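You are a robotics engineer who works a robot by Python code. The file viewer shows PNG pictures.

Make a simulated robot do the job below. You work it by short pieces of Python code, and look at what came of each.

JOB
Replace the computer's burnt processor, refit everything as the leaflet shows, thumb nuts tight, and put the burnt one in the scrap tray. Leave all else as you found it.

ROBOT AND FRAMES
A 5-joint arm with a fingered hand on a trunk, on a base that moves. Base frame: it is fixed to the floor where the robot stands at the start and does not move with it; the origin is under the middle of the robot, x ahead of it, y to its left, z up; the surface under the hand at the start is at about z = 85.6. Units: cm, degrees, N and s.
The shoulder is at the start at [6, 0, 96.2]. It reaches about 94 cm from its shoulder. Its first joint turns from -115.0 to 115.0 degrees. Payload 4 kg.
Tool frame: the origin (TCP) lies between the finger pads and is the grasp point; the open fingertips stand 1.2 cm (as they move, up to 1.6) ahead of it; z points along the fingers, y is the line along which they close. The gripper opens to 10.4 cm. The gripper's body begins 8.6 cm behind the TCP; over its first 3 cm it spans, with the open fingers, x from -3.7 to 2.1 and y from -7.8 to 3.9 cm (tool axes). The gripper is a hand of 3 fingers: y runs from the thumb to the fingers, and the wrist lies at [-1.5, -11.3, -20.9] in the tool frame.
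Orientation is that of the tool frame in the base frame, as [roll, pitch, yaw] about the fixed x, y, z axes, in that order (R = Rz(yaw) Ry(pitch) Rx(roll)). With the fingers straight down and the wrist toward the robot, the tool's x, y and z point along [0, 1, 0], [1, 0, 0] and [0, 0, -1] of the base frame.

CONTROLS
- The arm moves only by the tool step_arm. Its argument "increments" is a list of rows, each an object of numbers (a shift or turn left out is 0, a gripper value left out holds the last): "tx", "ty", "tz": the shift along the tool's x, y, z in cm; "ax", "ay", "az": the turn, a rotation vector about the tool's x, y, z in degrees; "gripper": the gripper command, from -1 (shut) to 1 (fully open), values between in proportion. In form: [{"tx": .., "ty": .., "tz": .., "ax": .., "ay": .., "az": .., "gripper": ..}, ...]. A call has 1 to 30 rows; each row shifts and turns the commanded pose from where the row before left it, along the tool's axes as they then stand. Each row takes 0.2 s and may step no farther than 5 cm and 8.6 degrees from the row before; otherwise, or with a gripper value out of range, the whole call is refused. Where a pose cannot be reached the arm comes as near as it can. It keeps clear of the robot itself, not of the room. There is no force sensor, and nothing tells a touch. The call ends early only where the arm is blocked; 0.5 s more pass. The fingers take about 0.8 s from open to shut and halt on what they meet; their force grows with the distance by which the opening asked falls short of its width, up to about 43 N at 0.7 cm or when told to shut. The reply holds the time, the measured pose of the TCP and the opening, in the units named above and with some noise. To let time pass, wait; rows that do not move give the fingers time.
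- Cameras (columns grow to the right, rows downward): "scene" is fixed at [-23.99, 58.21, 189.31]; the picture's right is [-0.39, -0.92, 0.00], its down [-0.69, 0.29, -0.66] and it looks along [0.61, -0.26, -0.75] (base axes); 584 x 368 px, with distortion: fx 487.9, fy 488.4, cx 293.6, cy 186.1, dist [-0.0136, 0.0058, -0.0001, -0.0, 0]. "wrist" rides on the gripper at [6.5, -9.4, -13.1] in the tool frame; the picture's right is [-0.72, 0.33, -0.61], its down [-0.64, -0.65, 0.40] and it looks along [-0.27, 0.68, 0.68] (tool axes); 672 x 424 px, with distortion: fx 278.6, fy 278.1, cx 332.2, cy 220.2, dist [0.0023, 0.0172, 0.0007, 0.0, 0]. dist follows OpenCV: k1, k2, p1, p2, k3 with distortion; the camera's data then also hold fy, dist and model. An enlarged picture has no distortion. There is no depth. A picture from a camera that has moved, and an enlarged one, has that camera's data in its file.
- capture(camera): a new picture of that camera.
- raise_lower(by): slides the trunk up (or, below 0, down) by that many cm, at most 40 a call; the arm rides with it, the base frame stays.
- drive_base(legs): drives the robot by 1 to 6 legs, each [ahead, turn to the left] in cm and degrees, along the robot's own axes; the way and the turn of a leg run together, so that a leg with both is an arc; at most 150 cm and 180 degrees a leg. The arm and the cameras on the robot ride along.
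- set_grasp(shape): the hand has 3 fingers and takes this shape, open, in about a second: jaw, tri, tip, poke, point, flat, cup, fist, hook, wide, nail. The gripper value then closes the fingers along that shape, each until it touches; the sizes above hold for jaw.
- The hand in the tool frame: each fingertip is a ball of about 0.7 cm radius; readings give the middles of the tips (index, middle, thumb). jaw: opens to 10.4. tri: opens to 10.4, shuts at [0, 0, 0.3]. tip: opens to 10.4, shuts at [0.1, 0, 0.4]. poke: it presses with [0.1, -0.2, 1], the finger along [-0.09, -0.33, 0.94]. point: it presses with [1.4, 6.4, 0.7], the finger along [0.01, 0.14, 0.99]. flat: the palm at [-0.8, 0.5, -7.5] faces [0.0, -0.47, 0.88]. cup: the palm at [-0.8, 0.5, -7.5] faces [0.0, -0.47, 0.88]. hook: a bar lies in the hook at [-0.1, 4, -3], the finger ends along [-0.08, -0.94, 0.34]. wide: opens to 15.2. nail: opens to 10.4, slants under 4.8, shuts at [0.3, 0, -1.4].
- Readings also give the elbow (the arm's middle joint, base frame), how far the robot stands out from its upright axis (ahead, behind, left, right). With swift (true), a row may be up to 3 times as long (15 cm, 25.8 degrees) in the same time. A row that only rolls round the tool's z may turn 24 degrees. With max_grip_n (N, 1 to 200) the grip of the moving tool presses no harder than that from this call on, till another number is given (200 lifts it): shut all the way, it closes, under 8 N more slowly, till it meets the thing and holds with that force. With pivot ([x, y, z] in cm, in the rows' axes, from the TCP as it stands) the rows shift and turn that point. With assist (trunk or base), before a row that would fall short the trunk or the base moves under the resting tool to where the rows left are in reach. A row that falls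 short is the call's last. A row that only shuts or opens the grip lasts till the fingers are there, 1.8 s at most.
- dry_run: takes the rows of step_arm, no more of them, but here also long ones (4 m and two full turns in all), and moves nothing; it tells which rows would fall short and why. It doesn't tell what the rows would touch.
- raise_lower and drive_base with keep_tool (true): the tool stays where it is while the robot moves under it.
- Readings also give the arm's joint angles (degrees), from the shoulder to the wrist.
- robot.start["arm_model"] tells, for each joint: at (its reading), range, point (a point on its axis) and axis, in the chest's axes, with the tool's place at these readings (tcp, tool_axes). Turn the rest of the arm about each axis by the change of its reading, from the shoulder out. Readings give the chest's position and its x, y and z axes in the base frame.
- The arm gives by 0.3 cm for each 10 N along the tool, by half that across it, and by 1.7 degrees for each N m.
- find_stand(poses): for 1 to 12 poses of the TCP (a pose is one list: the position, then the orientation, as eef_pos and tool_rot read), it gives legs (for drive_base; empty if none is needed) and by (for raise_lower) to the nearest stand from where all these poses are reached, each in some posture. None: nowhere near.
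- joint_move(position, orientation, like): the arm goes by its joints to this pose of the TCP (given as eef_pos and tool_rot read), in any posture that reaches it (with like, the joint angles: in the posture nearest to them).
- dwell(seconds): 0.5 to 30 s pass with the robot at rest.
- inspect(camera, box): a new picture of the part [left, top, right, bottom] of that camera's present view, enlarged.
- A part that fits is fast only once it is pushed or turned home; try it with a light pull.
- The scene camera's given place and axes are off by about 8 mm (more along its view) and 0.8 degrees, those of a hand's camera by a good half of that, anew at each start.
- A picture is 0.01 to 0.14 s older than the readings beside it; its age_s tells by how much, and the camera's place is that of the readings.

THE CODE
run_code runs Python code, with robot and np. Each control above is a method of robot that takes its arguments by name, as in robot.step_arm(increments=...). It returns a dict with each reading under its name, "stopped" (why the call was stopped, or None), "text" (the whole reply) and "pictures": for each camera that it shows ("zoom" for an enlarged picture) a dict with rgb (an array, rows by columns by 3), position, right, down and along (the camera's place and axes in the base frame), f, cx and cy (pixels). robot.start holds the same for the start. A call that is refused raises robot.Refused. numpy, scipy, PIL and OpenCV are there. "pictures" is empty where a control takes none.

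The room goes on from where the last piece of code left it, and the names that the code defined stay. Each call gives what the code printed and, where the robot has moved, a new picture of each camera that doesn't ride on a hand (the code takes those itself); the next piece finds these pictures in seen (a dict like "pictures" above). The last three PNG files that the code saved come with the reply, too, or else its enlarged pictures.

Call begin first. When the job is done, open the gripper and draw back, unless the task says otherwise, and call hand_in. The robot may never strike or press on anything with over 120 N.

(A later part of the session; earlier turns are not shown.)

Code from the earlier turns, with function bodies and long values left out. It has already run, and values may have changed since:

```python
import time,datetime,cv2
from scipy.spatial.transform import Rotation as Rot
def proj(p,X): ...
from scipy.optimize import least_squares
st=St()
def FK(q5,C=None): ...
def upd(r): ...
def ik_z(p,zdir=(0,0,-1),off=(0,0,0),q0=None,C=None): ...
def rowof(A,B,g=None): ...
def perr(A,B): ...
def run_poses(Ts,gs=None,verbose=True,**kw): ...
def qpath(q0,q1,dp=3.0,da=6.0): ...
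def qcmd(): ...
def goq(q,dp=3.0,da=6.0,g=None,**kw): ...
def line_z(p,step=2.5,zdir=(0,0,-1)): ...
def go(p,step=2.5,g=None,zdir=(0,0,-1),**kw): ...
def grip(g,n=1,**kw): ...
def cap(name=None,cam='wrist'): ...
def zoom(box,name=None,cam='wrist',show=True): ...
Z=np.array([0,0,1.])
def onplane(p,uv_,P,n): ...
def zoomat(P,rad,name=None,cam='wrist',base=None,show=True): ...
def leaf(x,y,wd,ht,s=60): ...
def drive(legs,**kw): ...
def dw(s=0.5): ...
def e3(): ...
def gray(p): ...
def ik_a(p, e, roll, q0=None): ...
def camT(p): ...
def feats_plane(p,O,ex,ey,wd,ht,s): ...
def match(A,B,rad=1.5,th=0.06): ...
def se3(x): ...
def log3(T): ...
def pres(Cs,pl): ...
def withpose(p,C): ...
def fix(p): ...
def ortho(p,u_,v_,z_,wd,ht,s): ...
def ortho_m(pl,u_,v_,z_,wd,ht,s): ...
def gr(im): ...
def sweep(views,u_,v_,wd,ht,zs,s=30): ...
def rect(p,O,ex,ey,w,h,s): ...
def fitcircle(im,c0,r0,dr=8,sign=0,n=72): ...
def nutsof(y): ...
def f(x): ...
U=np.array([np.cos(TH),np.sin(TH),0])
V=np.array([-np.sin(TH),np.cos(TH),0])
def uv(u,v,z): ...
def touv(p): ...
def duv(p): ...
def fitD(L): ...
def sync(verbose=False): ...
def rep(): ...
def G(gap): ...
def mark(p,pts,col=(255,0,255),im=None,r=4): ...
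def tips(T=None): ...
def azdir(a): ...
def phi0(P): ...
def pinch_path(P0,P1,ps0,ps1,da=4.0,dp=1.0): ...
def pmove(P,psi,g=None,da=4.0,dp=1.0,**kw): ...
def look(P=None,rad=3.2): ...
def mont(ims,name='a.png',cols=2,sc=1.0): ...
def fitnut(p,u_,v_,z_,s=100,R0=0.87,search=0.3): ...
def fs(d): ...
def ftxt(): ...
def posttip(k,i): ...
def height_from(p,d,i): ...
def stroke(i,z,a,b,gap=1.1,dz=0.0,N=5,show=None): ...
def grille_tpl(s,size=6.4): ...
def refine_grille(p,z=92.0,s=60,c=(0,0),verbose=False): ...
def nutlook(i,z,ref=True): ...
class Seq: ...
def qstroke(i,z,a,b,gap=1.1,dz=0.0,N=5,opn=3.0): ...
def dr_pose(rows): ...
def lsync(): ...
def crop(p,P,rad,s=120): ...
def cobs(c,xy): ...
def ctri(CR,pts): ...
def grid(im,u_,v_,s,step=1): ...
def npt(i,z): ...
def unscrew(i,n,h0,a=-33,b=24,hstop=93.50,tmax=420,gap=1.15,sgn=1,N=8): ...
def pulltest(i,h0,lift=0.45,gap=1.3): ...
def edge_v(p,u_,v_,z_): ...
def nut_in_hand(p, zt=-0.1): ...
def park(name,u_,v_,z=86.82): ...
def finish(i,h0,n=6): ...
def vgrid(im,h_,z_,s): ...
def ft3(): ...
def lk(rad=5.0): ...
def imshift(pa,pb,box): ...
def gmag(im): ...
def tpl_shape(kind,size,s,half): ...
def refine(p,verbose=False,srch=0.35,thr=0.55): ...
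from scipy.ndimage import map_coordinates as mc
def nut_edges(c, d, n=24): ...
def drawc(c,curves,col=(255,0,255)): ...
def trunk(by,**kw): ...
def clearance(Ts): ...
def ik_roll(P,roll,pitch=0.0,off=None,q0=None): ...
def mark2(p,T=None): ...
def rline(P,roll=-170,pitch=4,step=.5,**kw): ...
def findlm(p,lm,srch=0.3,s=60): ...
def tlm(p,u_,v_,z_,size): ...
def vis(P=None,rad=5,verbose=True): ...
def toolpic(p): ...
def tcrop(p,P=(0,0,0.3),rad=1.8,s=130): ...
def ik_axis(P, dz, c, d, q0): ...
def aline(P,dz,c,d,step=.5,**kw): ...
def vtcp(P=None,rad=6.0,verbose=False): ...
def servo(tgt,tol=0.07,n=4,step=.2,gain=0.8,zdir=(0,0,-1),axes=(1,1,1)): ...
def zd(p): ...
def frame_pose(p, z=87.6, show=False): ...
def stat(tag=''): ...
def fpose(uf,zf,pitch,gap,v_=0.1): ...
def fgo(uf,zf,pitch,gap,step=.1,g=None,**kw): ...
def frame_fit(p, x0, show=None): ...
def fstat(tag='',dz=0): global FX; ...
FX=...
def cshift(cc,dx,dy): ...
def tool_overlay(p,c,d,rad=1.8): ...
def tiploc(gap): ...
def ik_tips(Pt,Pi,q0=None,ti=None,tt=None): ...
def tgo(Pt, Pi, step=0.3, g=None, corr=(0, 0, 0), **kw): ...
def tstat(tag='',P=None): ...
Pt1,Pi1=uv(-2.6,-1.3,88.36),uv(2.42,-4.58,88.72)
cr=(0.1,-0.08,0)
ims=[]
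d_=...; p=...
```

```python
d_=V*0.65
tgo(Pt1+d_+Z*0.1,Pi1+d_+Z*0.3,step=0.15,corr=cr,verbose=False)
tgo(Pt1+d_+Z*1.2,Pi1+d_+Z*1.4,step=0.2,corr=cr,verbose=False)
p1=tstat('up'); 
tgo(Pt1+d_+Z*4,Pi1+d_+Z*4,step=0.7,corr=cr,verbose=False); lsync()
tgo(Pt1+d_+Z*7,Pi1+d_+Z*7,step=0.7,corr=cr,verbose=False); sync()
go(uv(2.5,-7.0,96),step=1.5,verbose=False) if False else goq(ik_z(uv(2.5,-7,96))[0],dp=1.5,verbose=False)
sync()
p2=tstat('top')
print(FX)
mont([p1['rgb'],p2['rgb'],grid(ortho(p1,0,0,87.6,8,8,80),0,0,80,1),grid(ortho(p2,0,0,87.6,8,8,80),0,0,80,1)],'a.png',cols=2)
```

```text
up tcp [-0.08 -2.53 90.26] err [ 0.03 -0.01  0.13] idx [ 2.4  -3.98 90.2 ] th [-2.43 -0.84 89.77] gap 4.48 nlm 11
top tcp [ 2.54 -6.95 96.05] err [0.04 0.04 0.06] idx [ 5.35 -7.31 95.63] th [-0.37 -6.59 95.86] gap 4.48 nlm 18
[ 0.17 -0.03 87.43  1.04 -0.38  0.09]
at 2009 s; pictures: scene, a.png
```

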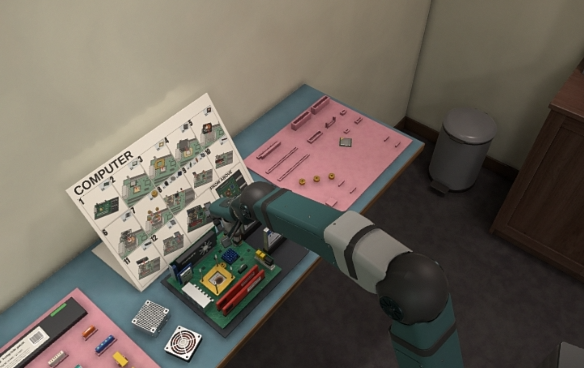

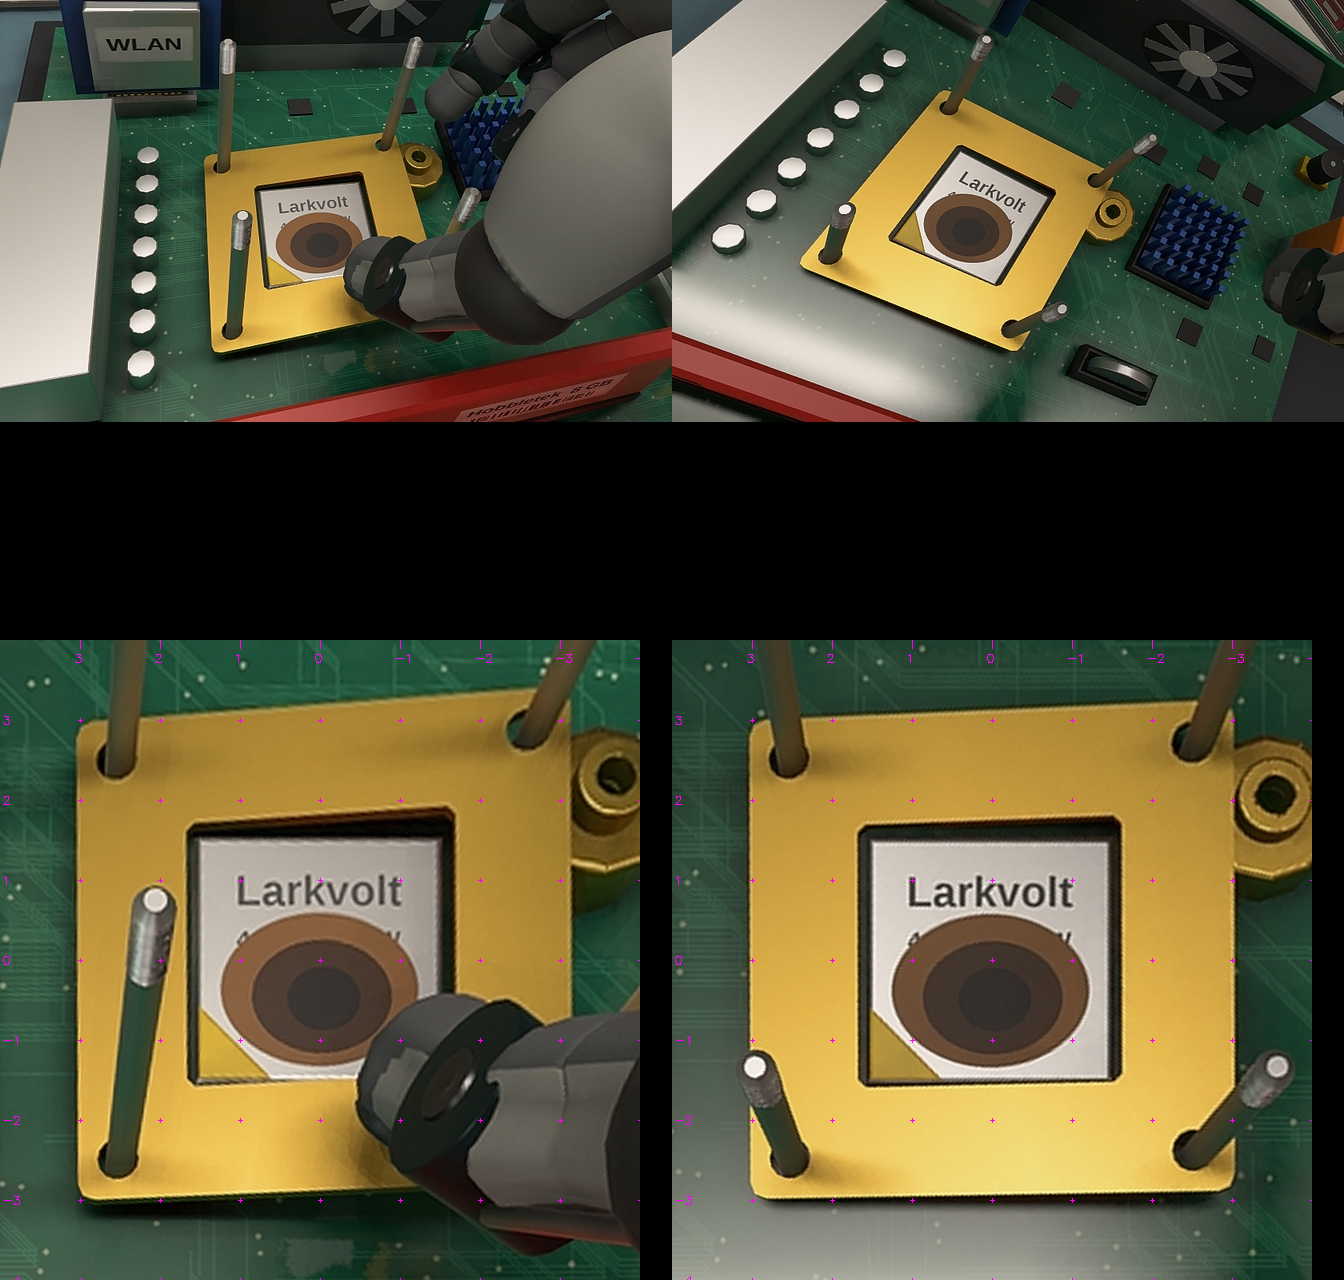

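```python
def edgepts(p,z=87.6,s=100):
    o=ortho(p,0,0,z,8,8,s).astype(float)
    return o
# fit frame plane to both views using outer + window edges (gold mask boundaries)
def gold(o):
    o=o.astype(float); return (o[...,0]-o[...,2])/(o.sum(-1)+30)
def edge_samples(p,z=87.6,s=100):
    o=ortho(p,0,0,z,8,8,s); g=cv2.GaussianBlur(gold(o),(0,0),1.0); out=[]
    def px(u_,v_): return (400-v_*s-0.5,400-u_*s-0.5)
    for side,(du,dv) in enumerate([(1,0),(0,1),(0,-1),(-1,0)]):
        for t in np.linspace(-1.9,1.9,15):
            rr=np.linspace(2.7,3.55,86)
            uu=du*rr+abs(dv)*t; vv=dv*rr+abs(du)*t
            x,y=px(uu,vv); pr=mc(g,[y,x],order=1); d=-np.gradient(pr); k=d.argmax()
            if d[k]>0.015 and pr[:5].mean()>0.2: out.append((side,uu[k],vv[k]))
    return out
E=[(p,edge_samples(p)) for p in (p1,p2)]
def fres(x):
    R=Rot.from_rotvec(np.radians(x[3]*U+x[4]*V+x[5]*Z)).as_matrix(); c=uv(x[0],x[1],x[2]); n=R@Z; r=[]
    for p,es in E:
        o=np.array(p['position'])
        for side,u_,v_ in es:
            if side==3: continue
            d=uv(u_,v_,87.6)-o; X=o+d*((c-o)@n)/(d@n); l=R.T@(X-c)
            r.append([l@U,l@V,-l@V,-l@U][side]-3.0)
    return np.array(r)
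s=least_squares(fres,[0,0,87.8,-4,0,0],loss='soft_l1',f_scale=0.02); x=s.x; print(x,np.median(abs(s.fun)),[len(e) for _,e in E],touv(p1['position']))
R=Rot.from_rotvec(np.radians(x[3]*U+x[4]*V+x[5]*Z)).as_matrix()
for a in [(-3,0),(-3,-1),(3,0),(3,-1),(1.8,-2.6),(2,2),(-2,2)]: print(a,touv(uv(*x[:3])+R@(U*a[0]+V*a[1])))
```

```text
[ 0.07  0.07 88.   -5.67  3.6  -0.14] 0.00946905871221082 [51, 52] [ -9.68   3.43 104.25]
(-3, 0) [-2.92  0.09 88.19]
(-3, -1) [-2.92 -0.91 88.29]
(3, 0) [ 3.07  0.05 87.82]
(3, -1) [ 3.07 -0.94 87.92]
(1.8, -2.6) [ 1.87 -2.53 88.15]
(2, 2) [ 2.07  2.05 87.68]
(-2, 2) [-1.92  2.07 87.93]
at 2009 s; pictures: none, as the robot has not moved
```

```python
def fres(x):
    R=Rot.from_rotvec(np.radians(x[3]*U+x[4]*V+x[5]*Z)).as_matrix(); c=uv(x[0],x[1],x[2]); n=R@Z; r=[]
    for p,es in E:
        o=np.array(p['position'])
        for side,u_,v_ in es:
            d=uv(u_,v_,87.6)-o; X=o+d*((c-o)@n)/(d@n); l=R.T@(X-c)
            r.append([l@U,l@V,-l@V,-l@U][side]-x[6])
    return np.r_[r,(x[6]-3.0)*2]
s=least_squares(fres,[0,0,87.8,-4,0,0,3.0],loss='soft_l1',f_scale=0.02); x=s.x; print(x,np.median(abs(s.fun)))
R=Rot.from_rotvec(np.radians(x[3]*U+x[4]*V+x[5]*Z)).as_matrix()
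for a in [(-3,0),(-3,-1),(3,0),(3,-1),(1.8,-2.6),(2,2),(-2,2)]: print(a,touv(uv(*x[:3])+R@(U*a[0]+V*a[1])))
for p,es in E: print(np.array([e for e in es if e[0]==3])[:,1:].T)
```

```text
[ 0.02  0.05 87.83 -5.91 -0.09 -0.16  3.04] 0.006461374824035415
(-3, 0) [-2.98  0.06 87.82]
(-3, -1) [-2.98 -0.94 87.93]
(3, 0) [ 3.02  0.04 87.84]
(3, -1) [ 3.02 -0.95 87.94]
(1.8, -2.6) [ 1.81 -2.54 88.1 ]
(2, 2) [ 2.03  2.03 87.63]
(-2, 2) [-1.97  2.04 87.62]
[[-2.88 -2.9  -2.91 -2.91 -2.93 -2.95 -2.95 -2.96 -2.97 -2.99 -2.99]
 [-0.81 -0.54 -0.27  0.    0.27  0.54  0.81  1.09  1.36  1.63  1.9 ]]
[[-2.96 -2.97 -3.04 -2.98 -3.01 -3.02 -3.02 -3.02 -3.02 -3.02 -2.99]
 [-1.9  -1.63 -1.36 -1.09  0.27  0.54  0.81  1.09  1.36  1.63  1.9 ]]
at 2009 s; pictures: none, as the robot has not moved
```

```python
go(uv(0.2,-0.55,100),step=2,verbose=False); sync()
r=robot.set_grasp(shape='jaw'); upd(r); st.g=1.0
grip(G(6.3),4,max_grip_n=10); print(ft3())
sync()
go(uv(0.22,-0.55,94),step=1.5,verbose=False); lsync()
go(uv(0.22,-0.55,90.0),step=0.8,verbose=False); sync()
def jstat(tag=''):
    p=vtcp(uv(0.3,0,88),6.0); t=tips(p['Tv'])
    print(tag,'tcp',touv(p['Tv'][:3,3]),'err',duv(p['Tv'][:3,3]-st.Tc[:3,3]),'idx',touv(t[0]),'mid',touv(t[1]),'th',touv(t[2]),'gap',st.r['finger_gap'],'nlm',p['nlm'])
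    return p
p=jstat()
print([duv(p['Tv'][:3,i]) for i in range(3)])
mont([p['rgb']],'a.png',cols=1)
```

```text
t 2012.9 uvz [  0.24  -0.68 100.01] err [ 0.03 -0.12  0.02] [-0.12 -0.11 -0.01] gap 6.3 q [16.  10.5 98.5 33.9  0. ]
gap 6.30 [ 0.64  3.76  0.34 -1.05  3.86  0.41  0.01 -3.96  0.3 ]
 tcp [ 0.14 -0.52 90.05] err [-0.07  0.03  0.07] idx [ 3.9   0.07 89.71] mid [ 3.98 -1.62 89.64] th [-3.82 -0.46 89.75] gap 6.3 nlm 11
[array([0.01, 1.  , 0.  ]), array([ 1.  , -0.01,  0.  ]), array([ 0.,  0., -1.])]
at 2016 s; pictures: scene, a.png
```

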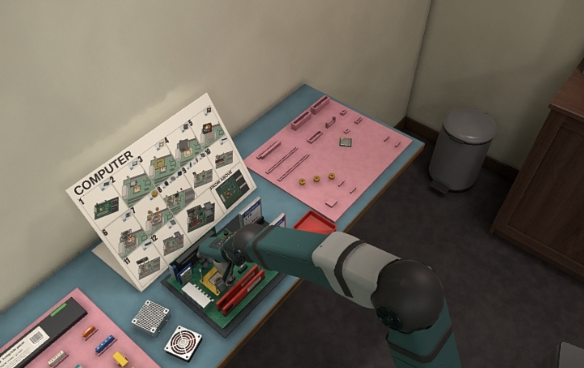

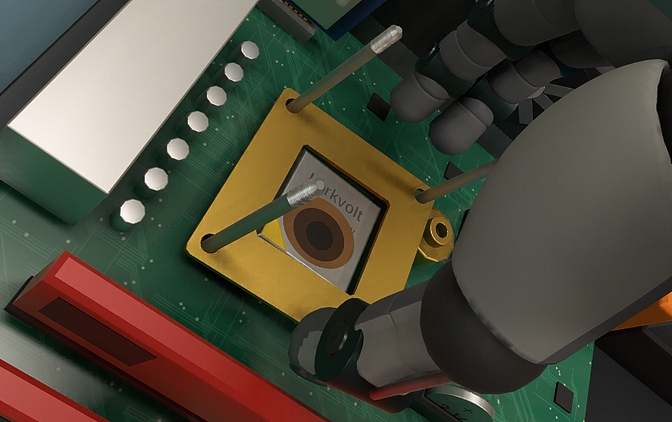

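```python
ims=[]
for z_ in (88.8,88.3,88.05):
    go(uv(0.28,-0.58,z_),step=0.25,verbose=False)
    p=jstat(str(z_)); ims.append(p['rgb'])
ims.append(look(uv(3,-0.5,87.8),2.5)['rgb'])
mont(ims,'a.png',cols=2)
```

```text
88.8 tcp [ 0.26 -0.6  88.74] err [-0.02 -0.02 -0.06] idx [ 4.03 -0.01 88.4 ] mid [ 4.1  -1.7  88.33] th [-3.7  -0.53 88.43] gap 6.3 nlm 11
88.3 tcp [ 0.26 -0.59 88.29] err [-0.02 -0.01 -0.01] idx [ 4.02 -0.   87.96] mid [ 4.1  -1.7  87.89] th [-3.7  -0.52 87.98] gap 6.29 nlm 10
88.05 tcp [ 0.27 -0.59 88.13] err [-0.01 -0.01  0.08] idx [ 4.04  0.   87.8 ] mid [ 4.05 -1.77 87.77] th [-3.68 -0.52 87.81] gap 6.29 nlm 10
at 2018 s; pictures: scene, a.png
```

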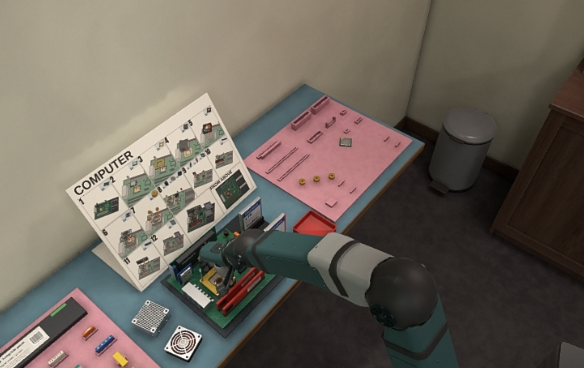

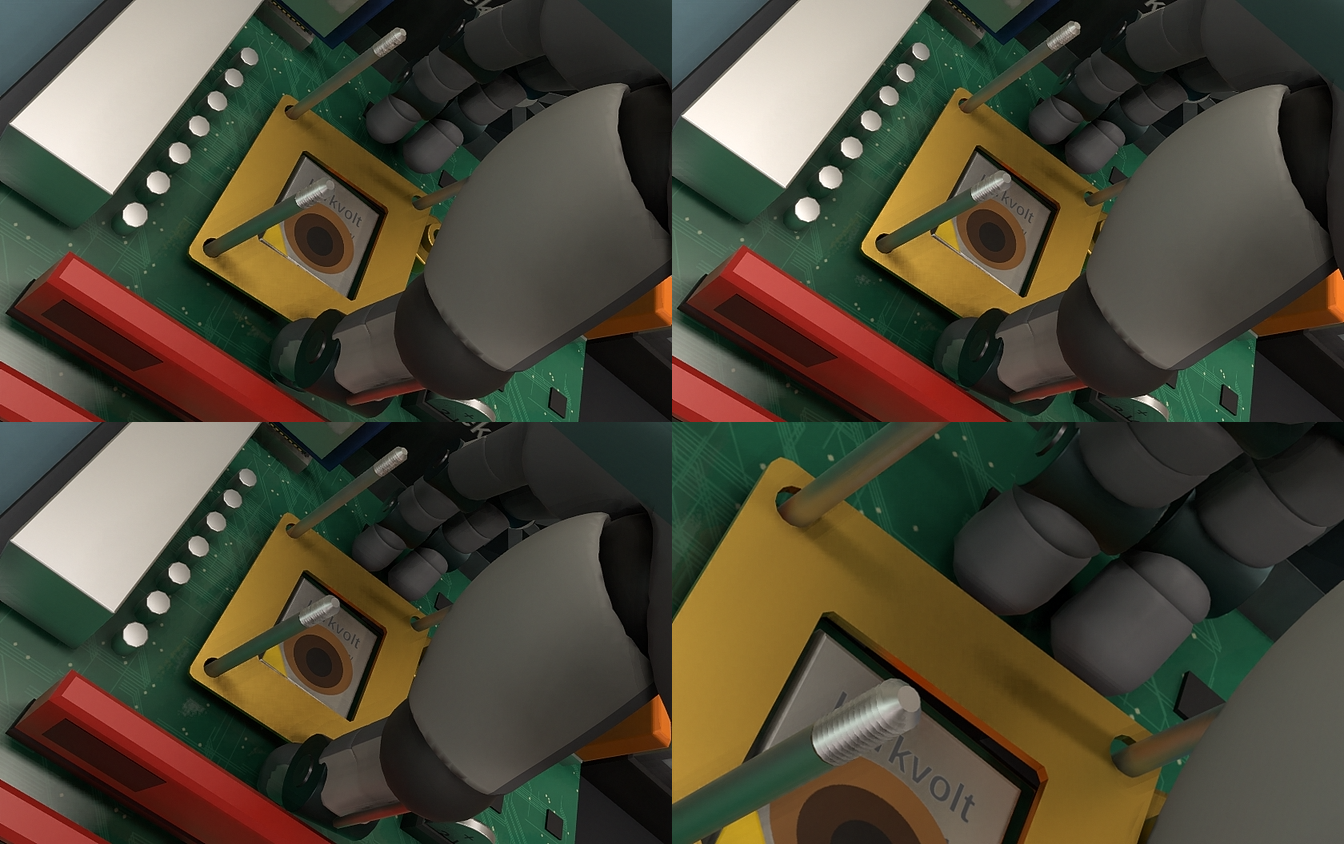

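```python
ims=[]
go(uv(0.14,-0.58,88.08),step=0.05,g=G(5.3),max_grip_n=8,verbose=False)
grip(G(5.3),3,verbose=False)
p=jstat('shut'); ims.append(p['rgb'])
for z_ in (88.4,88.9):
    go(uv(0.12,-0.58,z_),step=0.1,verbose=False)
    p=jstat(str(z_)); ims.append(p['rgb'])
ims.append(look(uv(3,-0.5,88.5),2.5)['rgb'])
mont(ims,'a.png',cols=2)
```

```text
shut tcp [ 0.02 -0.62 88.16] err [-0.12 -0.04  0.08] idx [ 3.25 -0.02 87.75] mid [ 3.33 -1.77 87.81] th [-3.32 -0.59 87.91] gap 5.22 nlm 10
88.4 tcp [ 0.13 -0.62 88.33] err [ 0.01 -0.04 -0.07] idx [ 3.36 -0.02 87.92] mid [ 3.45 -1.77 87.98] th [-3.21 -0.6  88.09] gap 5.23 nlm 10
88.9 tcp [ 0.16 -0.53 88.91] err [0.04 0.05 0.01] idx [ 3.56  0.02 88.58] mid [ 3.64 -1.67 88.48] th [-3.18 -0.5  88.67] gap 5.34 nlm 10
at 2023 s; pictures: scene, a.png
```

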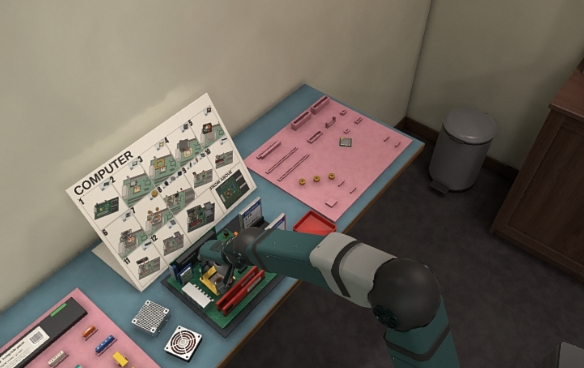

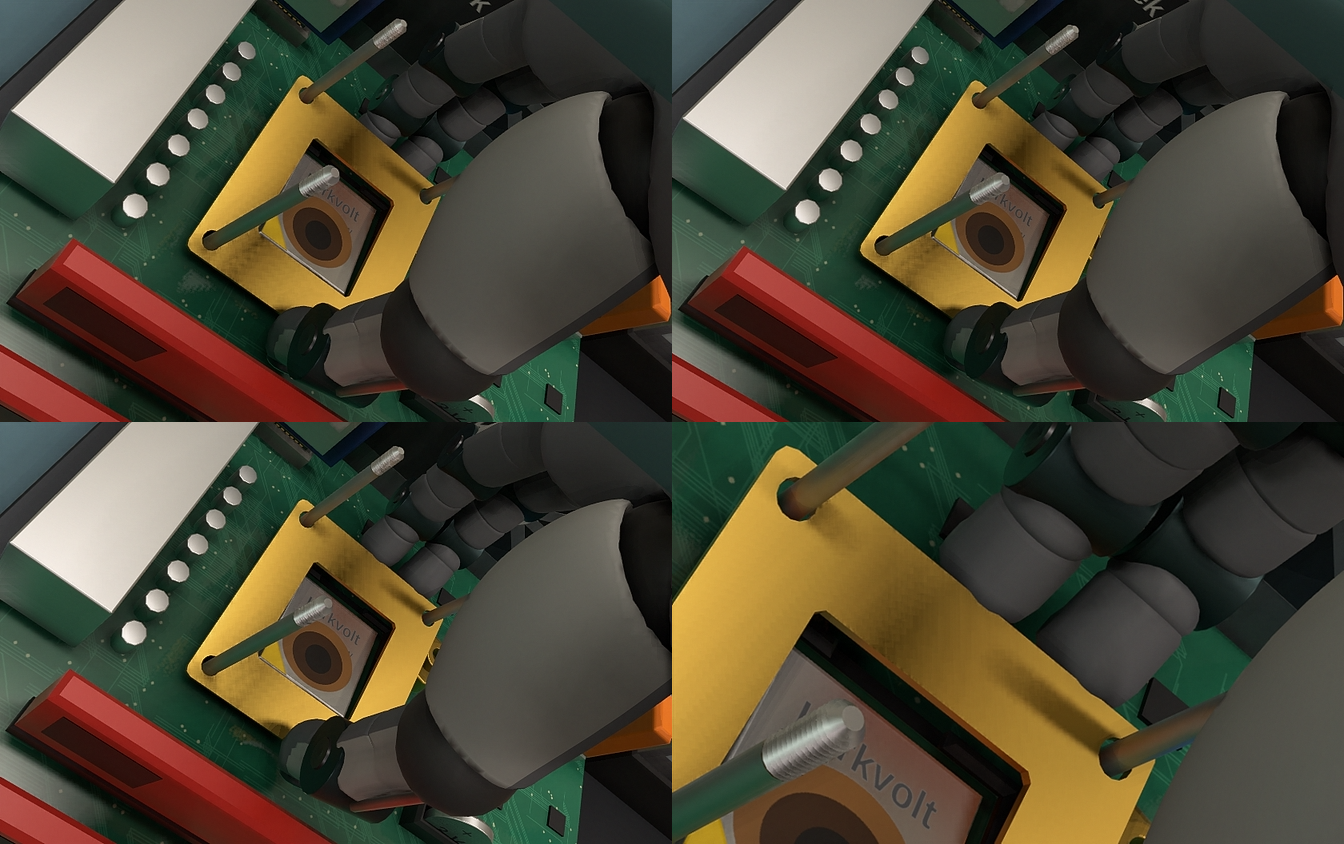

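```python
go(uv(0.14,-0.6,89.0),step=0.2,verbose=False)
grip(G(6.3),4,verbose=False)
go(uv(0.14,-0.6,90.2),step=0.3,verbose=False); sync()
def ffit(p,x0=(0,0,87.83,-5.9,0,0),verbose=True,z=87.7):
    es=edge_samples(p,z)
    o=np.array(p['position'])
    def fr(x):
        R=Rot.from_rotvec(np.radians(x[3]*U+x[4]*V+x[5]*Z)).as_matrix(); c=uv(x[0],x[1],x[2]); n=R@Z; r=[]
        for side,u_,v_ in es:
            d=uv(u_,v_,z)-o; X=o+d*((c-o)@n)/(d@n); l=R.T@(X-c)
            r.append([l@U,l@V,-l@V,-l@U][side]-3.03)
        return np.r_[r,x[0]*0.5,x[1]*0.5,x[5]*0.02]
    s=least_squares(fr,x0,loss='soft_l1',f_scale=0.02); x=s.x
    if verbose: print('frame',x,'n',[sum(e[0]==k for e in es) for k in range(4)],'res %.3f'%np.median(abs(s.fun)))
    return x
p=jstat(); ffit(p)
mont([p['rgb'],grid(ortho(p,0,0,87.7,8,8,55),0,0,55,1)],'a.png',cols=2)
```

```text
tcp [ 0.04 -0.64 90.19] err [-0.05 -0.1   0.01] idx [ 3.97 -0.2  89.75] mid [ 3.93 -1.84 89.87] th [-3.89 -0.57 89.91] gap 6.24 nlm 11
frame [ 0.05  0.04 87.77 -6.   -0.36 -0.43] n [15, 15, 12, 11] res 0.005
at 2026 s; pictures: scene, a.png
```

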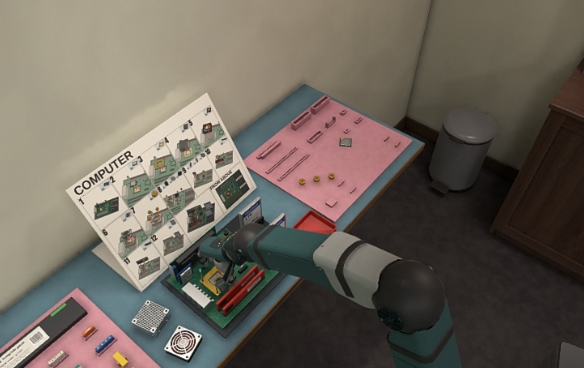

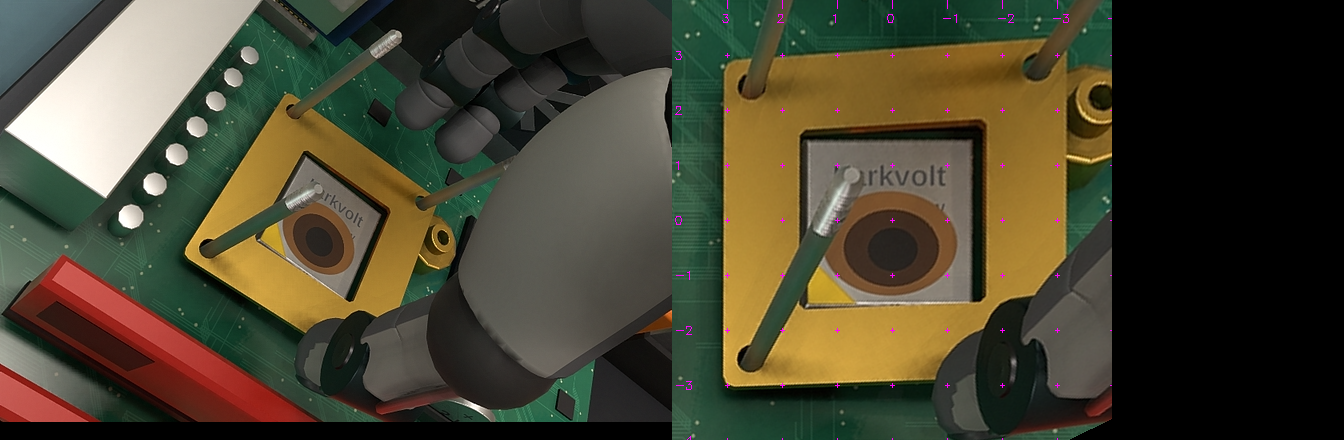

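```python
ims=[]
for z_ in (89.2,88.7,88.4,88.2,88.03):
    go(uv(0.15,-0.85,z_),step=0.25,verbose=False)
    p=jstat(str(z_)); ffit(p); ims.append(p['rgb'])
mont(ims[-2:],'a.png',cols=2)
```

```text
89.2 tcp [ 0.13 -0.88 89.1 ] err [-0.02 -0.03 -0.1 ] idx [ 4.06 -0.44 88.66] mid [ 4.02 -2.08 88.78] th [-3.8  -0.8  88.82] gap 6.24 nlm 11
frame [ 0.04  0.04 87.79 -5.86 -0.35 -0.16] n [15, 15, 11, 11] res 0.004
88.7 tcp [ 0.13 -0.86 88.57] err [-0.02 -0.01 -0.13] idx [ 4.05 -0.43 88.13] mid [ 4.02 -2.07 88.24] th [-3.8  -0.79 88.3 ] gap 6.24 nlm 10
frame [ 0.04  0.04 87.79 -5.42 -0.2  -0.11] n [15, 15, 11, 11] res 0.004
88.4 tcp [ 0.17 -0.88 88.31] err [ 0.02 -0.03 -0.09] idx [ 4.1  -0.45 87.87] mid [ 4.06 -2.09 87.98] th [-3.76 -0.81 88.04] gap 6.24 nlm 10
frame [ 0.04  0.04 87.78 -5.82 -0.32 -0.3 ] n [15, 15, 11, 11] res 0.006
88.2 tcp [ 0.19 -0.85 88.14] err [ 0.04 -0.   -0.06] idx [ 4.12 -0.42 87.71] mid [ 4.08 -2.06 87.82] th [-3.74 -0.78 87.87] gap 6.24 nlm 10
frame [ 0.05  0.04 87.77 -5.91 -0.64 -0.41] n [15, 15, 12, 11] res 0.007
88.03 tcp [ 0.16 -0.88 88.11] err [ 0.01 -0.03  0.08] idx [ 3.88 -0.35 87.75] mid [ 4.05 -2.08 87.8 ] th [-3.77 -0.8  87.82] gap 6.1 nlm 10
frame [ 0.06  0.05 87.79 -5.86 -0.27 -0.05] n [15, 15, 12, 11] res 0.006
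at 2030 s; pictures: scene, a.png
```

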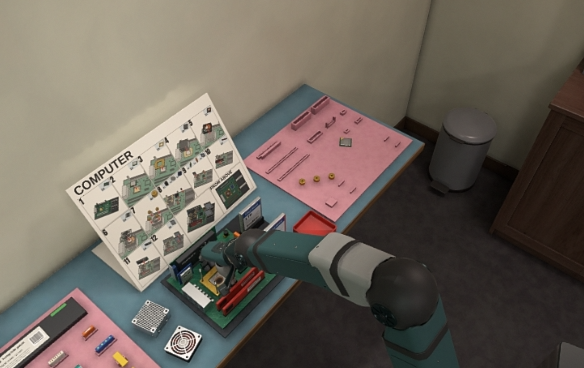

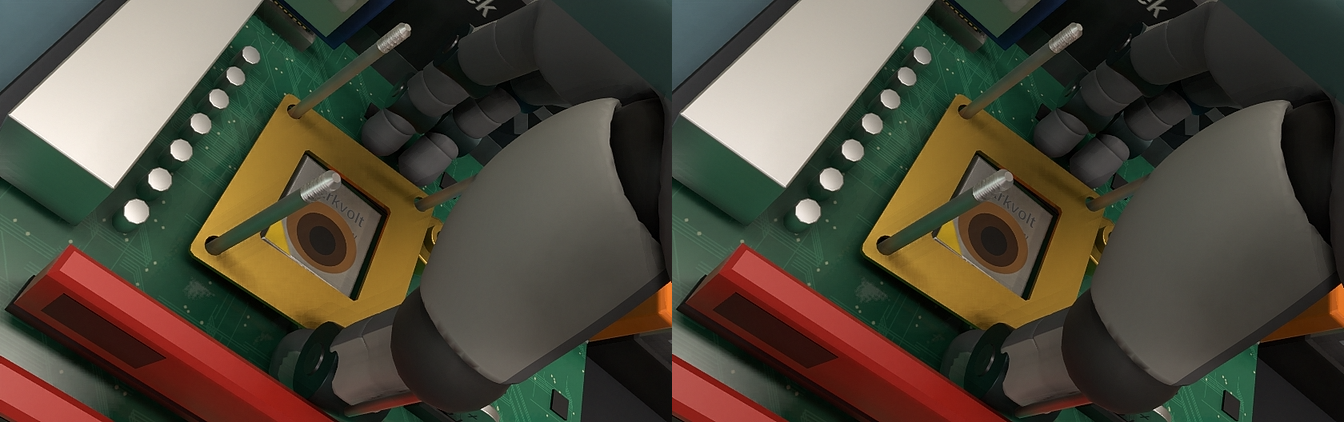

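```python
ims=[]
grip(G(5.95),3,max_grip_n=5,verbose=False)
p=jstat('5.95'); x=ffit(p); ims.append(p['rgb'])
if abs(x[4])<2:
    go(uv(0.08,-0.85,88.05),step=0.05,g=G(5.6),verbose=False)
    grip(G(5.6),3,verbose=False)
    p=jstat('5.6'); x=ffit(p); ims.append(p['rgb'])
mont(ims,'a.png',cols=2)
```

```text
5.95 tcp [ 0.14 -0.93 88.13] err [-0.01 -0.08  0.1 ] idx [ 3.84 -0.42 87.83] mid [ 3.87 -2.1  87.68] th [-3.71 -0.87 87.83] gap 5.89 nlm 10
frame [ 0.09  0.05 87.78 -5.79 -0.25  0.11] n [15, 15, 11, 11] res 0.006
5.6 tcp [ 0.08 -0.89 88.14] err [ 0.   -0.04  0.09] idx [ 3.59 -0.38 87.79] mid [ 3.7  -2.06 87.77] th [-3.53 -0.85 87.78] gap 5.63 nlm 10
frame [ 0.05  0.05 87.8  -5.74 -0.14  0.05] n [15, 15, 11, 10] res 0.007
at 2033 s; pictures: scene, a.png
```

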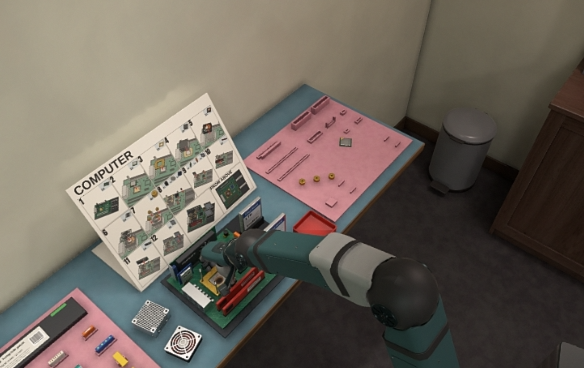

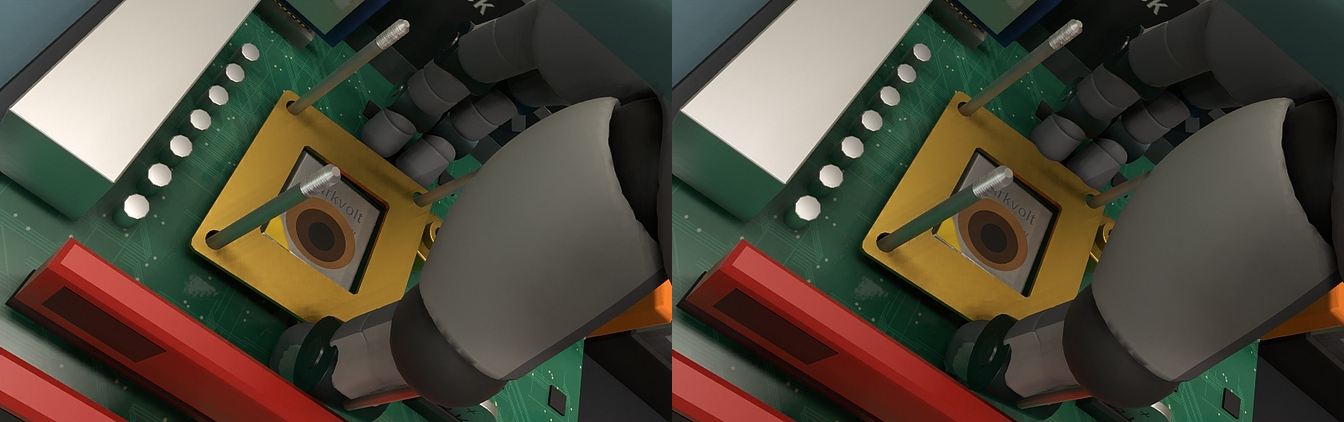

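```python
ims=[]
for z_ in (88.4,88.8):
    go(uv(0.08,-0.85,z_),step=0.08,verbose=False)
    p=jstat(str(z_)); zf=87.8+p['Tv'][2,3]-88.14; x=ffit(p,(0,0,zf,-5.9,0,0),z=zf-0.1); ims.append(p['rgb'])
mont(ims,'a.png',cols=2)
```

```text
88.4 tcp [ 0.03 -0.87 88.33] err [-0.05 -0.02 -0.07] idx [ 3.54 -0.35 87.96] mid [ 3.64 -2.04 87.95] th [-3.59 -0.83 87.98] gap 5.67 nlm 10
frame [-0.01  0.05 87.94 -4.64 -0.34 -0.37] n [15, 15, 11, 10] res 0.010
88.8 tcp [ 0.09 -0.92 88.78] err [ 0.01 -0.07 -0.02] idx [ 3.6  -0.41 88.41] mid [ 3.7  -2.09 88.4 ] th [-3.53 -0.88 88.43] gap 5.68 nlm 10
frame [ 0.04  0.05 88.34 -7.32 -0.81 -0.14] n [15, 15, 10, 10] res 0.005
at 2035 s; pictures: scene, a.png
```

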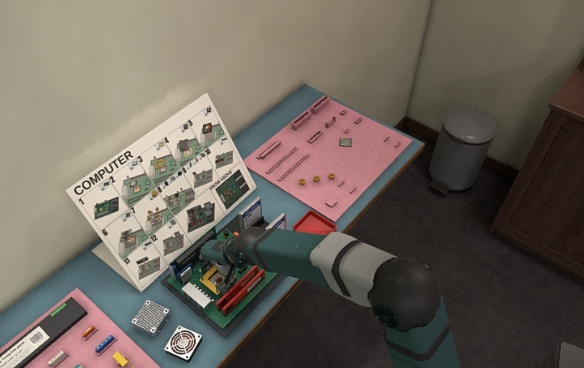

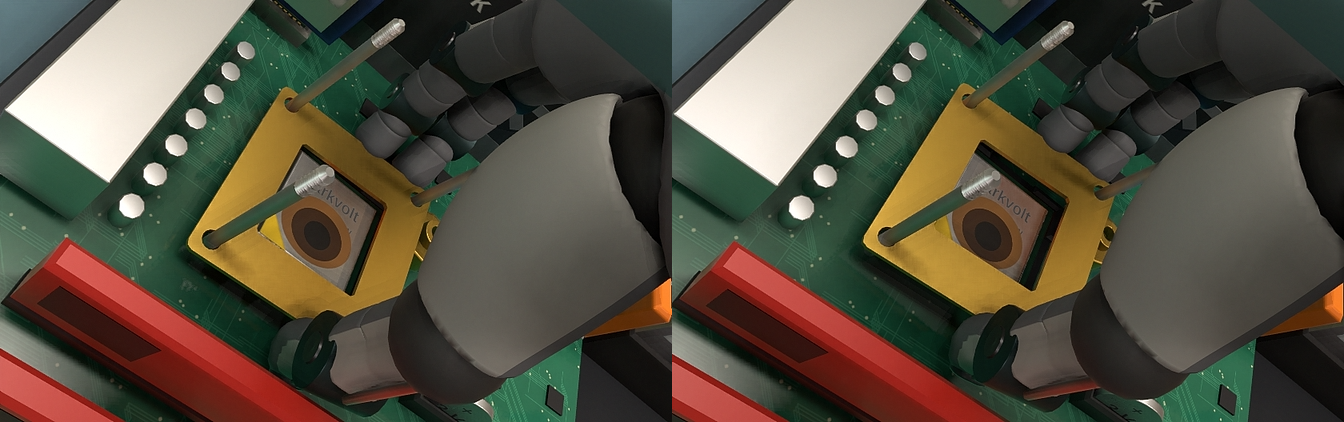

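```python
ims=[]
for z_ in (89.6,90.6,91.6,92.6,93.9):
    lsync()
    go(uv(0.07,-0.85,z_),step=0.15,verbose=False)
    p=jstat(str(z_)); zf=87.75+p['Tv'][2,3]-88.14; x=ffit(p,(0,0,zf,-7,0,0),z=zf-0.1); ims.append(p['rgb'])
    if abs(x[2]-zf)>0.35 or abs(x[4])>4 or abs(x[3])>10.5: print('stop'); break
mont(ims[-4:],'a.png',cols=2)
```

```text
89.6 tcp [ 0.06 -0.95 89.58] err [-0.01 -0.1  -0.02] idx [ 3.57 -0.43 89.21] mid [ 3.68 -2.12 89.2 ] th [-3.56 -0.91 89.24] gap 5.68 nlm 10
frame [ 0.02  0.03 89.09 -9.58 -0.82 -0.21] n [15, 15, 11, 10] res 0.005
90.6 tcp [-0.02 -0.94 90.57] err [-0.09 -0.09 -0.03] idx [ 3.49 -0.43 90.2 ] mid [ 3.59 -2.11 90.19] th [-3.57 -0.91 90.18] gap 5.59 nlm 9
frame [ -0.     0.1   89.85 -20.04  -0.86   1.55] n [0, 4, 3, 2] res 0.013
stop
at 2039 s; pictures: scene, a.png
```

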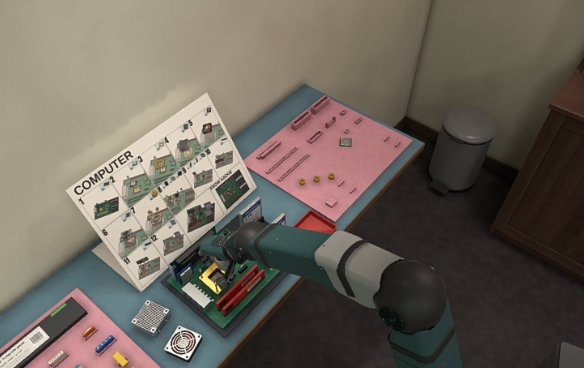

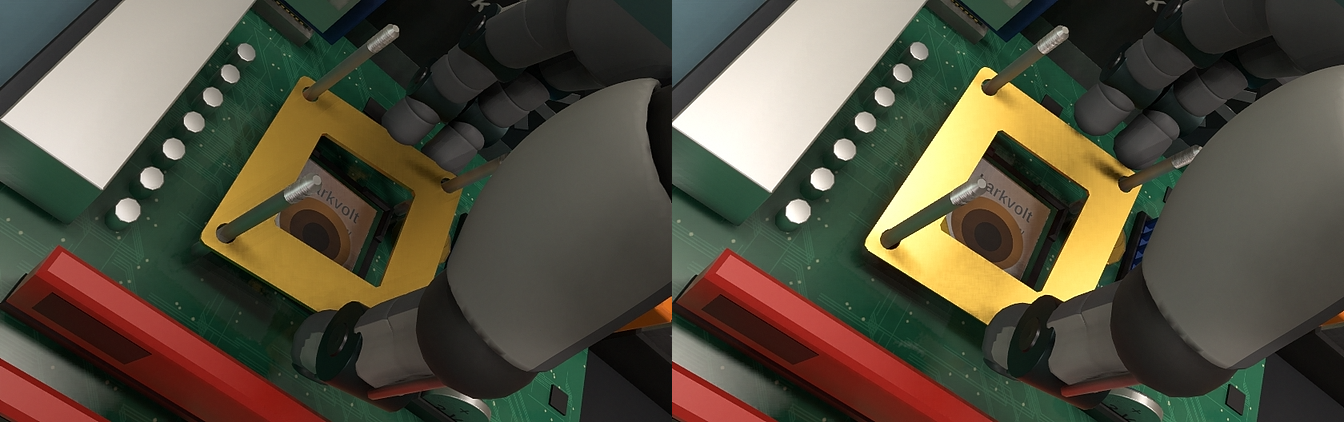

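```python
dw(1.0)
p=jstat('now'); x=ffit(p,(0,0,89.2,-10,0,0),z=89.1)
mont([p['rgb'],grid(ortho(p,0,0,89.2,8,8,55),0,0,55,1)],'a.png',cols=2)
```

```text
now tcp [-0.02 -0.94 90.58] err [-0.09 -0.09 -0.02] idx [ 3.49 -0.43 90.21] mid [ 3.6  -2.11 90.19] th [-3.57 -0.91 90.19] gap 5.59 nlm 9
frame [ -0.03   0.02  89.01  -6.53 -12.05   0.34] n [15, 3, 11, 9] res 0.005
at 2040 s; pictures: scene, a.png
```

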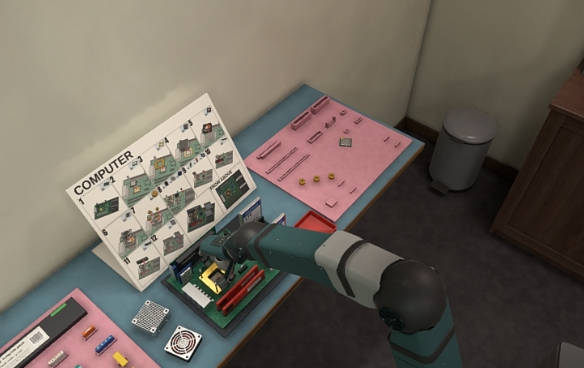

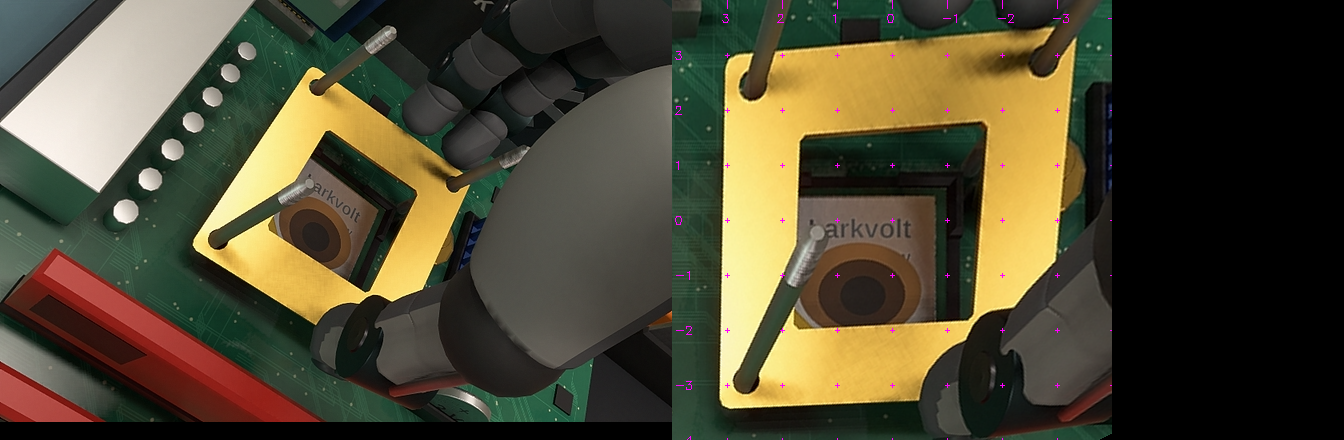

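```python
ims=[]
grip(G(6.3),3,verbose=False); lsync()
go(uv(0.15,0.25,90.4),step=0.3,verbose=False)
for z_ in (89.3,88.6,88.15):
    go(uv(0.15,0.25,z_),step=0.2,verbose=False)
    p=jstat(str(z_)); x=ffit(p,(0,0,89.0,-6,-12,0),z=89.0); ims.append(p['rgb'])
mont(ims[-2:],'a.png',cols=2)
```

```text
89.3 tcp [ 0.11  0.17 89.37] err [-0.04 -0.08  0.07] idx [ 3.91  0.86 88.98] mid [ 3.91 -0.9  88.96] th [-3.77  0.13 88.9 ] gap 6.34 nlm 8
frame [  0.01   0.02  88.92  -3.56 -11.85   0.76] n [14, 15, 0, 7] res 0.008
88.6 tcp [ 0.13  0.17 88.6 ] err [-0.02 -0.08  0.  ] idx [ 3.93  0.85 88.21] mid [ 3.93 -0.91 88.19] th [-3.75  0.12 88.14] gap 6.34 nlm 8
frame [  0.01   0.03  88.92  -3.27 -11.16   0.78] n [13, 15, 0, 8] res 0.010
88.15 tcp [ 0.23  0.26 88.15] err [ 0.08  0.01 -0.  ] idx [ 4.04  0.95 87.76] mid [ 4.04 -0.81 87.74] th [-3.65  0.22 87.67] gap 6.36 nlm 8
frame [  0.01   0.02  88.94  -4.08 -11.16   0.69] n [12, 15, 0, 7] res 0.004
at 2045 s; pictures: scene, a.png
```

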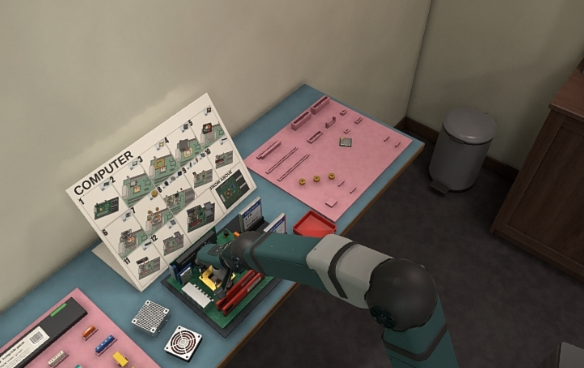

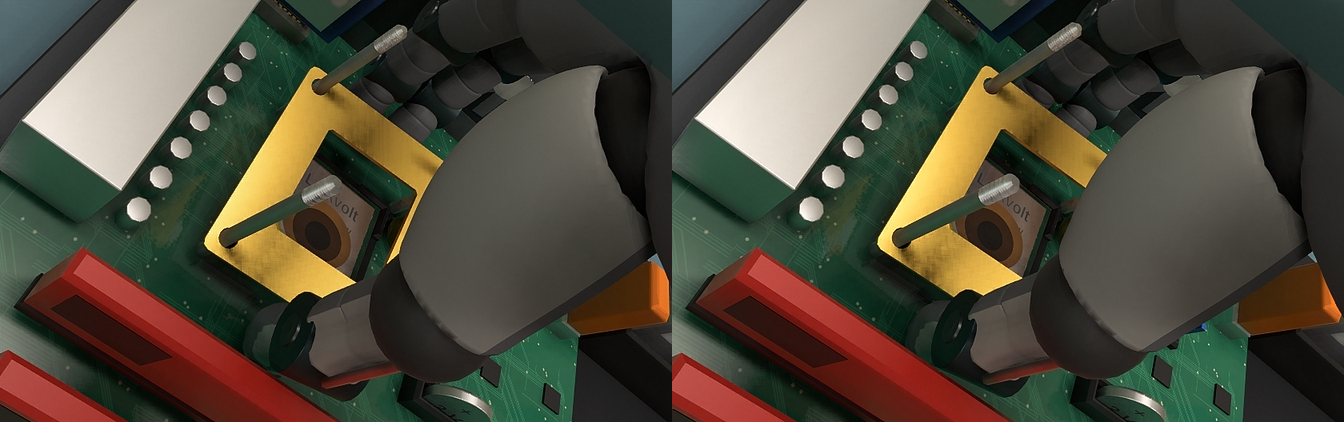

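```python
def ffit(p,x0=(0,0,87.83,-5.9,0,0),verbose=True,z=None,prior=True):
    x=np.array(x0,float); o=np.array(p['position'])
    for it in range(2):
        R=Rot.from_rotvec(np.radians(x[3]*U+x[4]*V+x[5]*Z)).as_matrix(); c=uv(*x[:3])
        s=100; im=rect(p,c,-(R@V),R@U,8,8,s) if False else None
        # sample profiles straight in the picture
        g=cv2.GaussianBlur(gold(np.asarray(p['rgb'])),(0,0),0.6); pts=[]
        for side,(du,dv,r0,sg) in enumerate([(1,0,3.03,1),(0,1,3.03,1),(0,-1,3.03,1),(-1,0,3.03,1),(-1,0,1.62,-1),(0,1,1.62,-1)]):
            for t in np.linspace(-1.9,1.9,15)*(1 if sg>0 else 0.65):
                rr=r0+sg*np.linspace(-0.45,0.45,91)
                X=c+np.outer(du*rr+abs(dv)*t,R@U)+np.outer(dv*rr+abs(du)*t,R@V)
                xy=np.array(proj(p,X)); pr=mc(g,[xy[:,1],xy[:,0]],order=1); d=-np.gradient(pr); k=d.argmax()
                if d[k]>0.009 and pr[max(0,k-14):max(1,k-8)].mean()>0.17 and 3<k<87 and (sg>0 or pr[min(90,k+10)]<0.12): pts.append((du,dv,r0,X[k],side))
        def fr(x):
            R=Rot.from_rotvec(np.radians(x[3]*U+x[4]*V+x[5]*Z)).as_matrix(); c=uv(*x[:3]); n=R@Z; r=[]
            for du,dv,r0,X0,_ in pts:
                d=X0-o; X=o+d*((c-o)@n)/(d@n); l=R.T@(X-c); r.append(du*(l@U)+dv*(l@V)-r0)
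            return np.r_[r,(np.array([(x[0]-0.03)*0.5,(x[1]-0.03)*0.5,x[5]*0.04]) if prior else [])]
        so=least_squares(fr,x,loss='soft_l1',f_scale=0.02); x=so.x
    if verbose: print('frame',x,'n',[sum(e[4]==k for e in pts) for k in range(6)],'res %.3f'%np.median(abs(so.fun)))
    return x
x=ffit(p,x)
ims=[]
go(uv(0.05,0.27,88.17),step=0.05,g=G(5.45),max_grip_n=6,verbose=False); grip(G(5.45),3,verbose=False)
p=jstat('closed'); x=ffit(p,x); ims.append(p['rgb'])
for z_ in (88.6,89.0):
    go(uv(0.05,0.27,z_),step=0.08,verbose=False)
    p=jstat(str(z_)); x=ffit(p,x); ims.append(p['rgb'])
mont(ims,'a.png',cols=2)
```

```text
frame [ -0.09   0.05  89.13  -6.52 -10.2    0.01] n [13, 15, 0, 8, 2, 15] res 0.010
closed tcp [ 0.13  0.21 88.15] err [ 0.08 -0.06 -0.02] idx [ 3.65  0.81 87.74] mid [ 3.54 -0.92 87.68] th [-3.43  0.26 87.9 ] gap 5.57 nlm 8
frame [-0.09  0.06 89.11 -8.   -8.64 -0.25] n [14, 15, 0, 7, 4, 15] res 0.010
88.6 tcp [ 0.11  0.14 88.54] err [ 0.06 -0.13 -0.06] idx [ 3.49  0.76 88.22] mid [ 3.63 -0.99 88.15] th [-3.34  0.16 88.34] gap 5.4 nlm 8
frame [ 0.06 -0.06 89.    0.5   1.04 -0.44] n [15, 15, 0, 8, 9, 15] res 0.015
89.0 tcp [ 0.11  0.19 89.03] err [ 0.06 -0.08  0.03] idx [ 3.4   0.7  88.72] mid [ 3.64 -0.95 88.64] th [-3.41  0.26 88.76] gap 5.4 nlm 7
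frame [-0.02 -0.02 89.56  4.34  1.15 -1.59] n [15, 15, 0, 8, 6, 15] res 0.019
at 2050 s; pictures: scene, a.png
```

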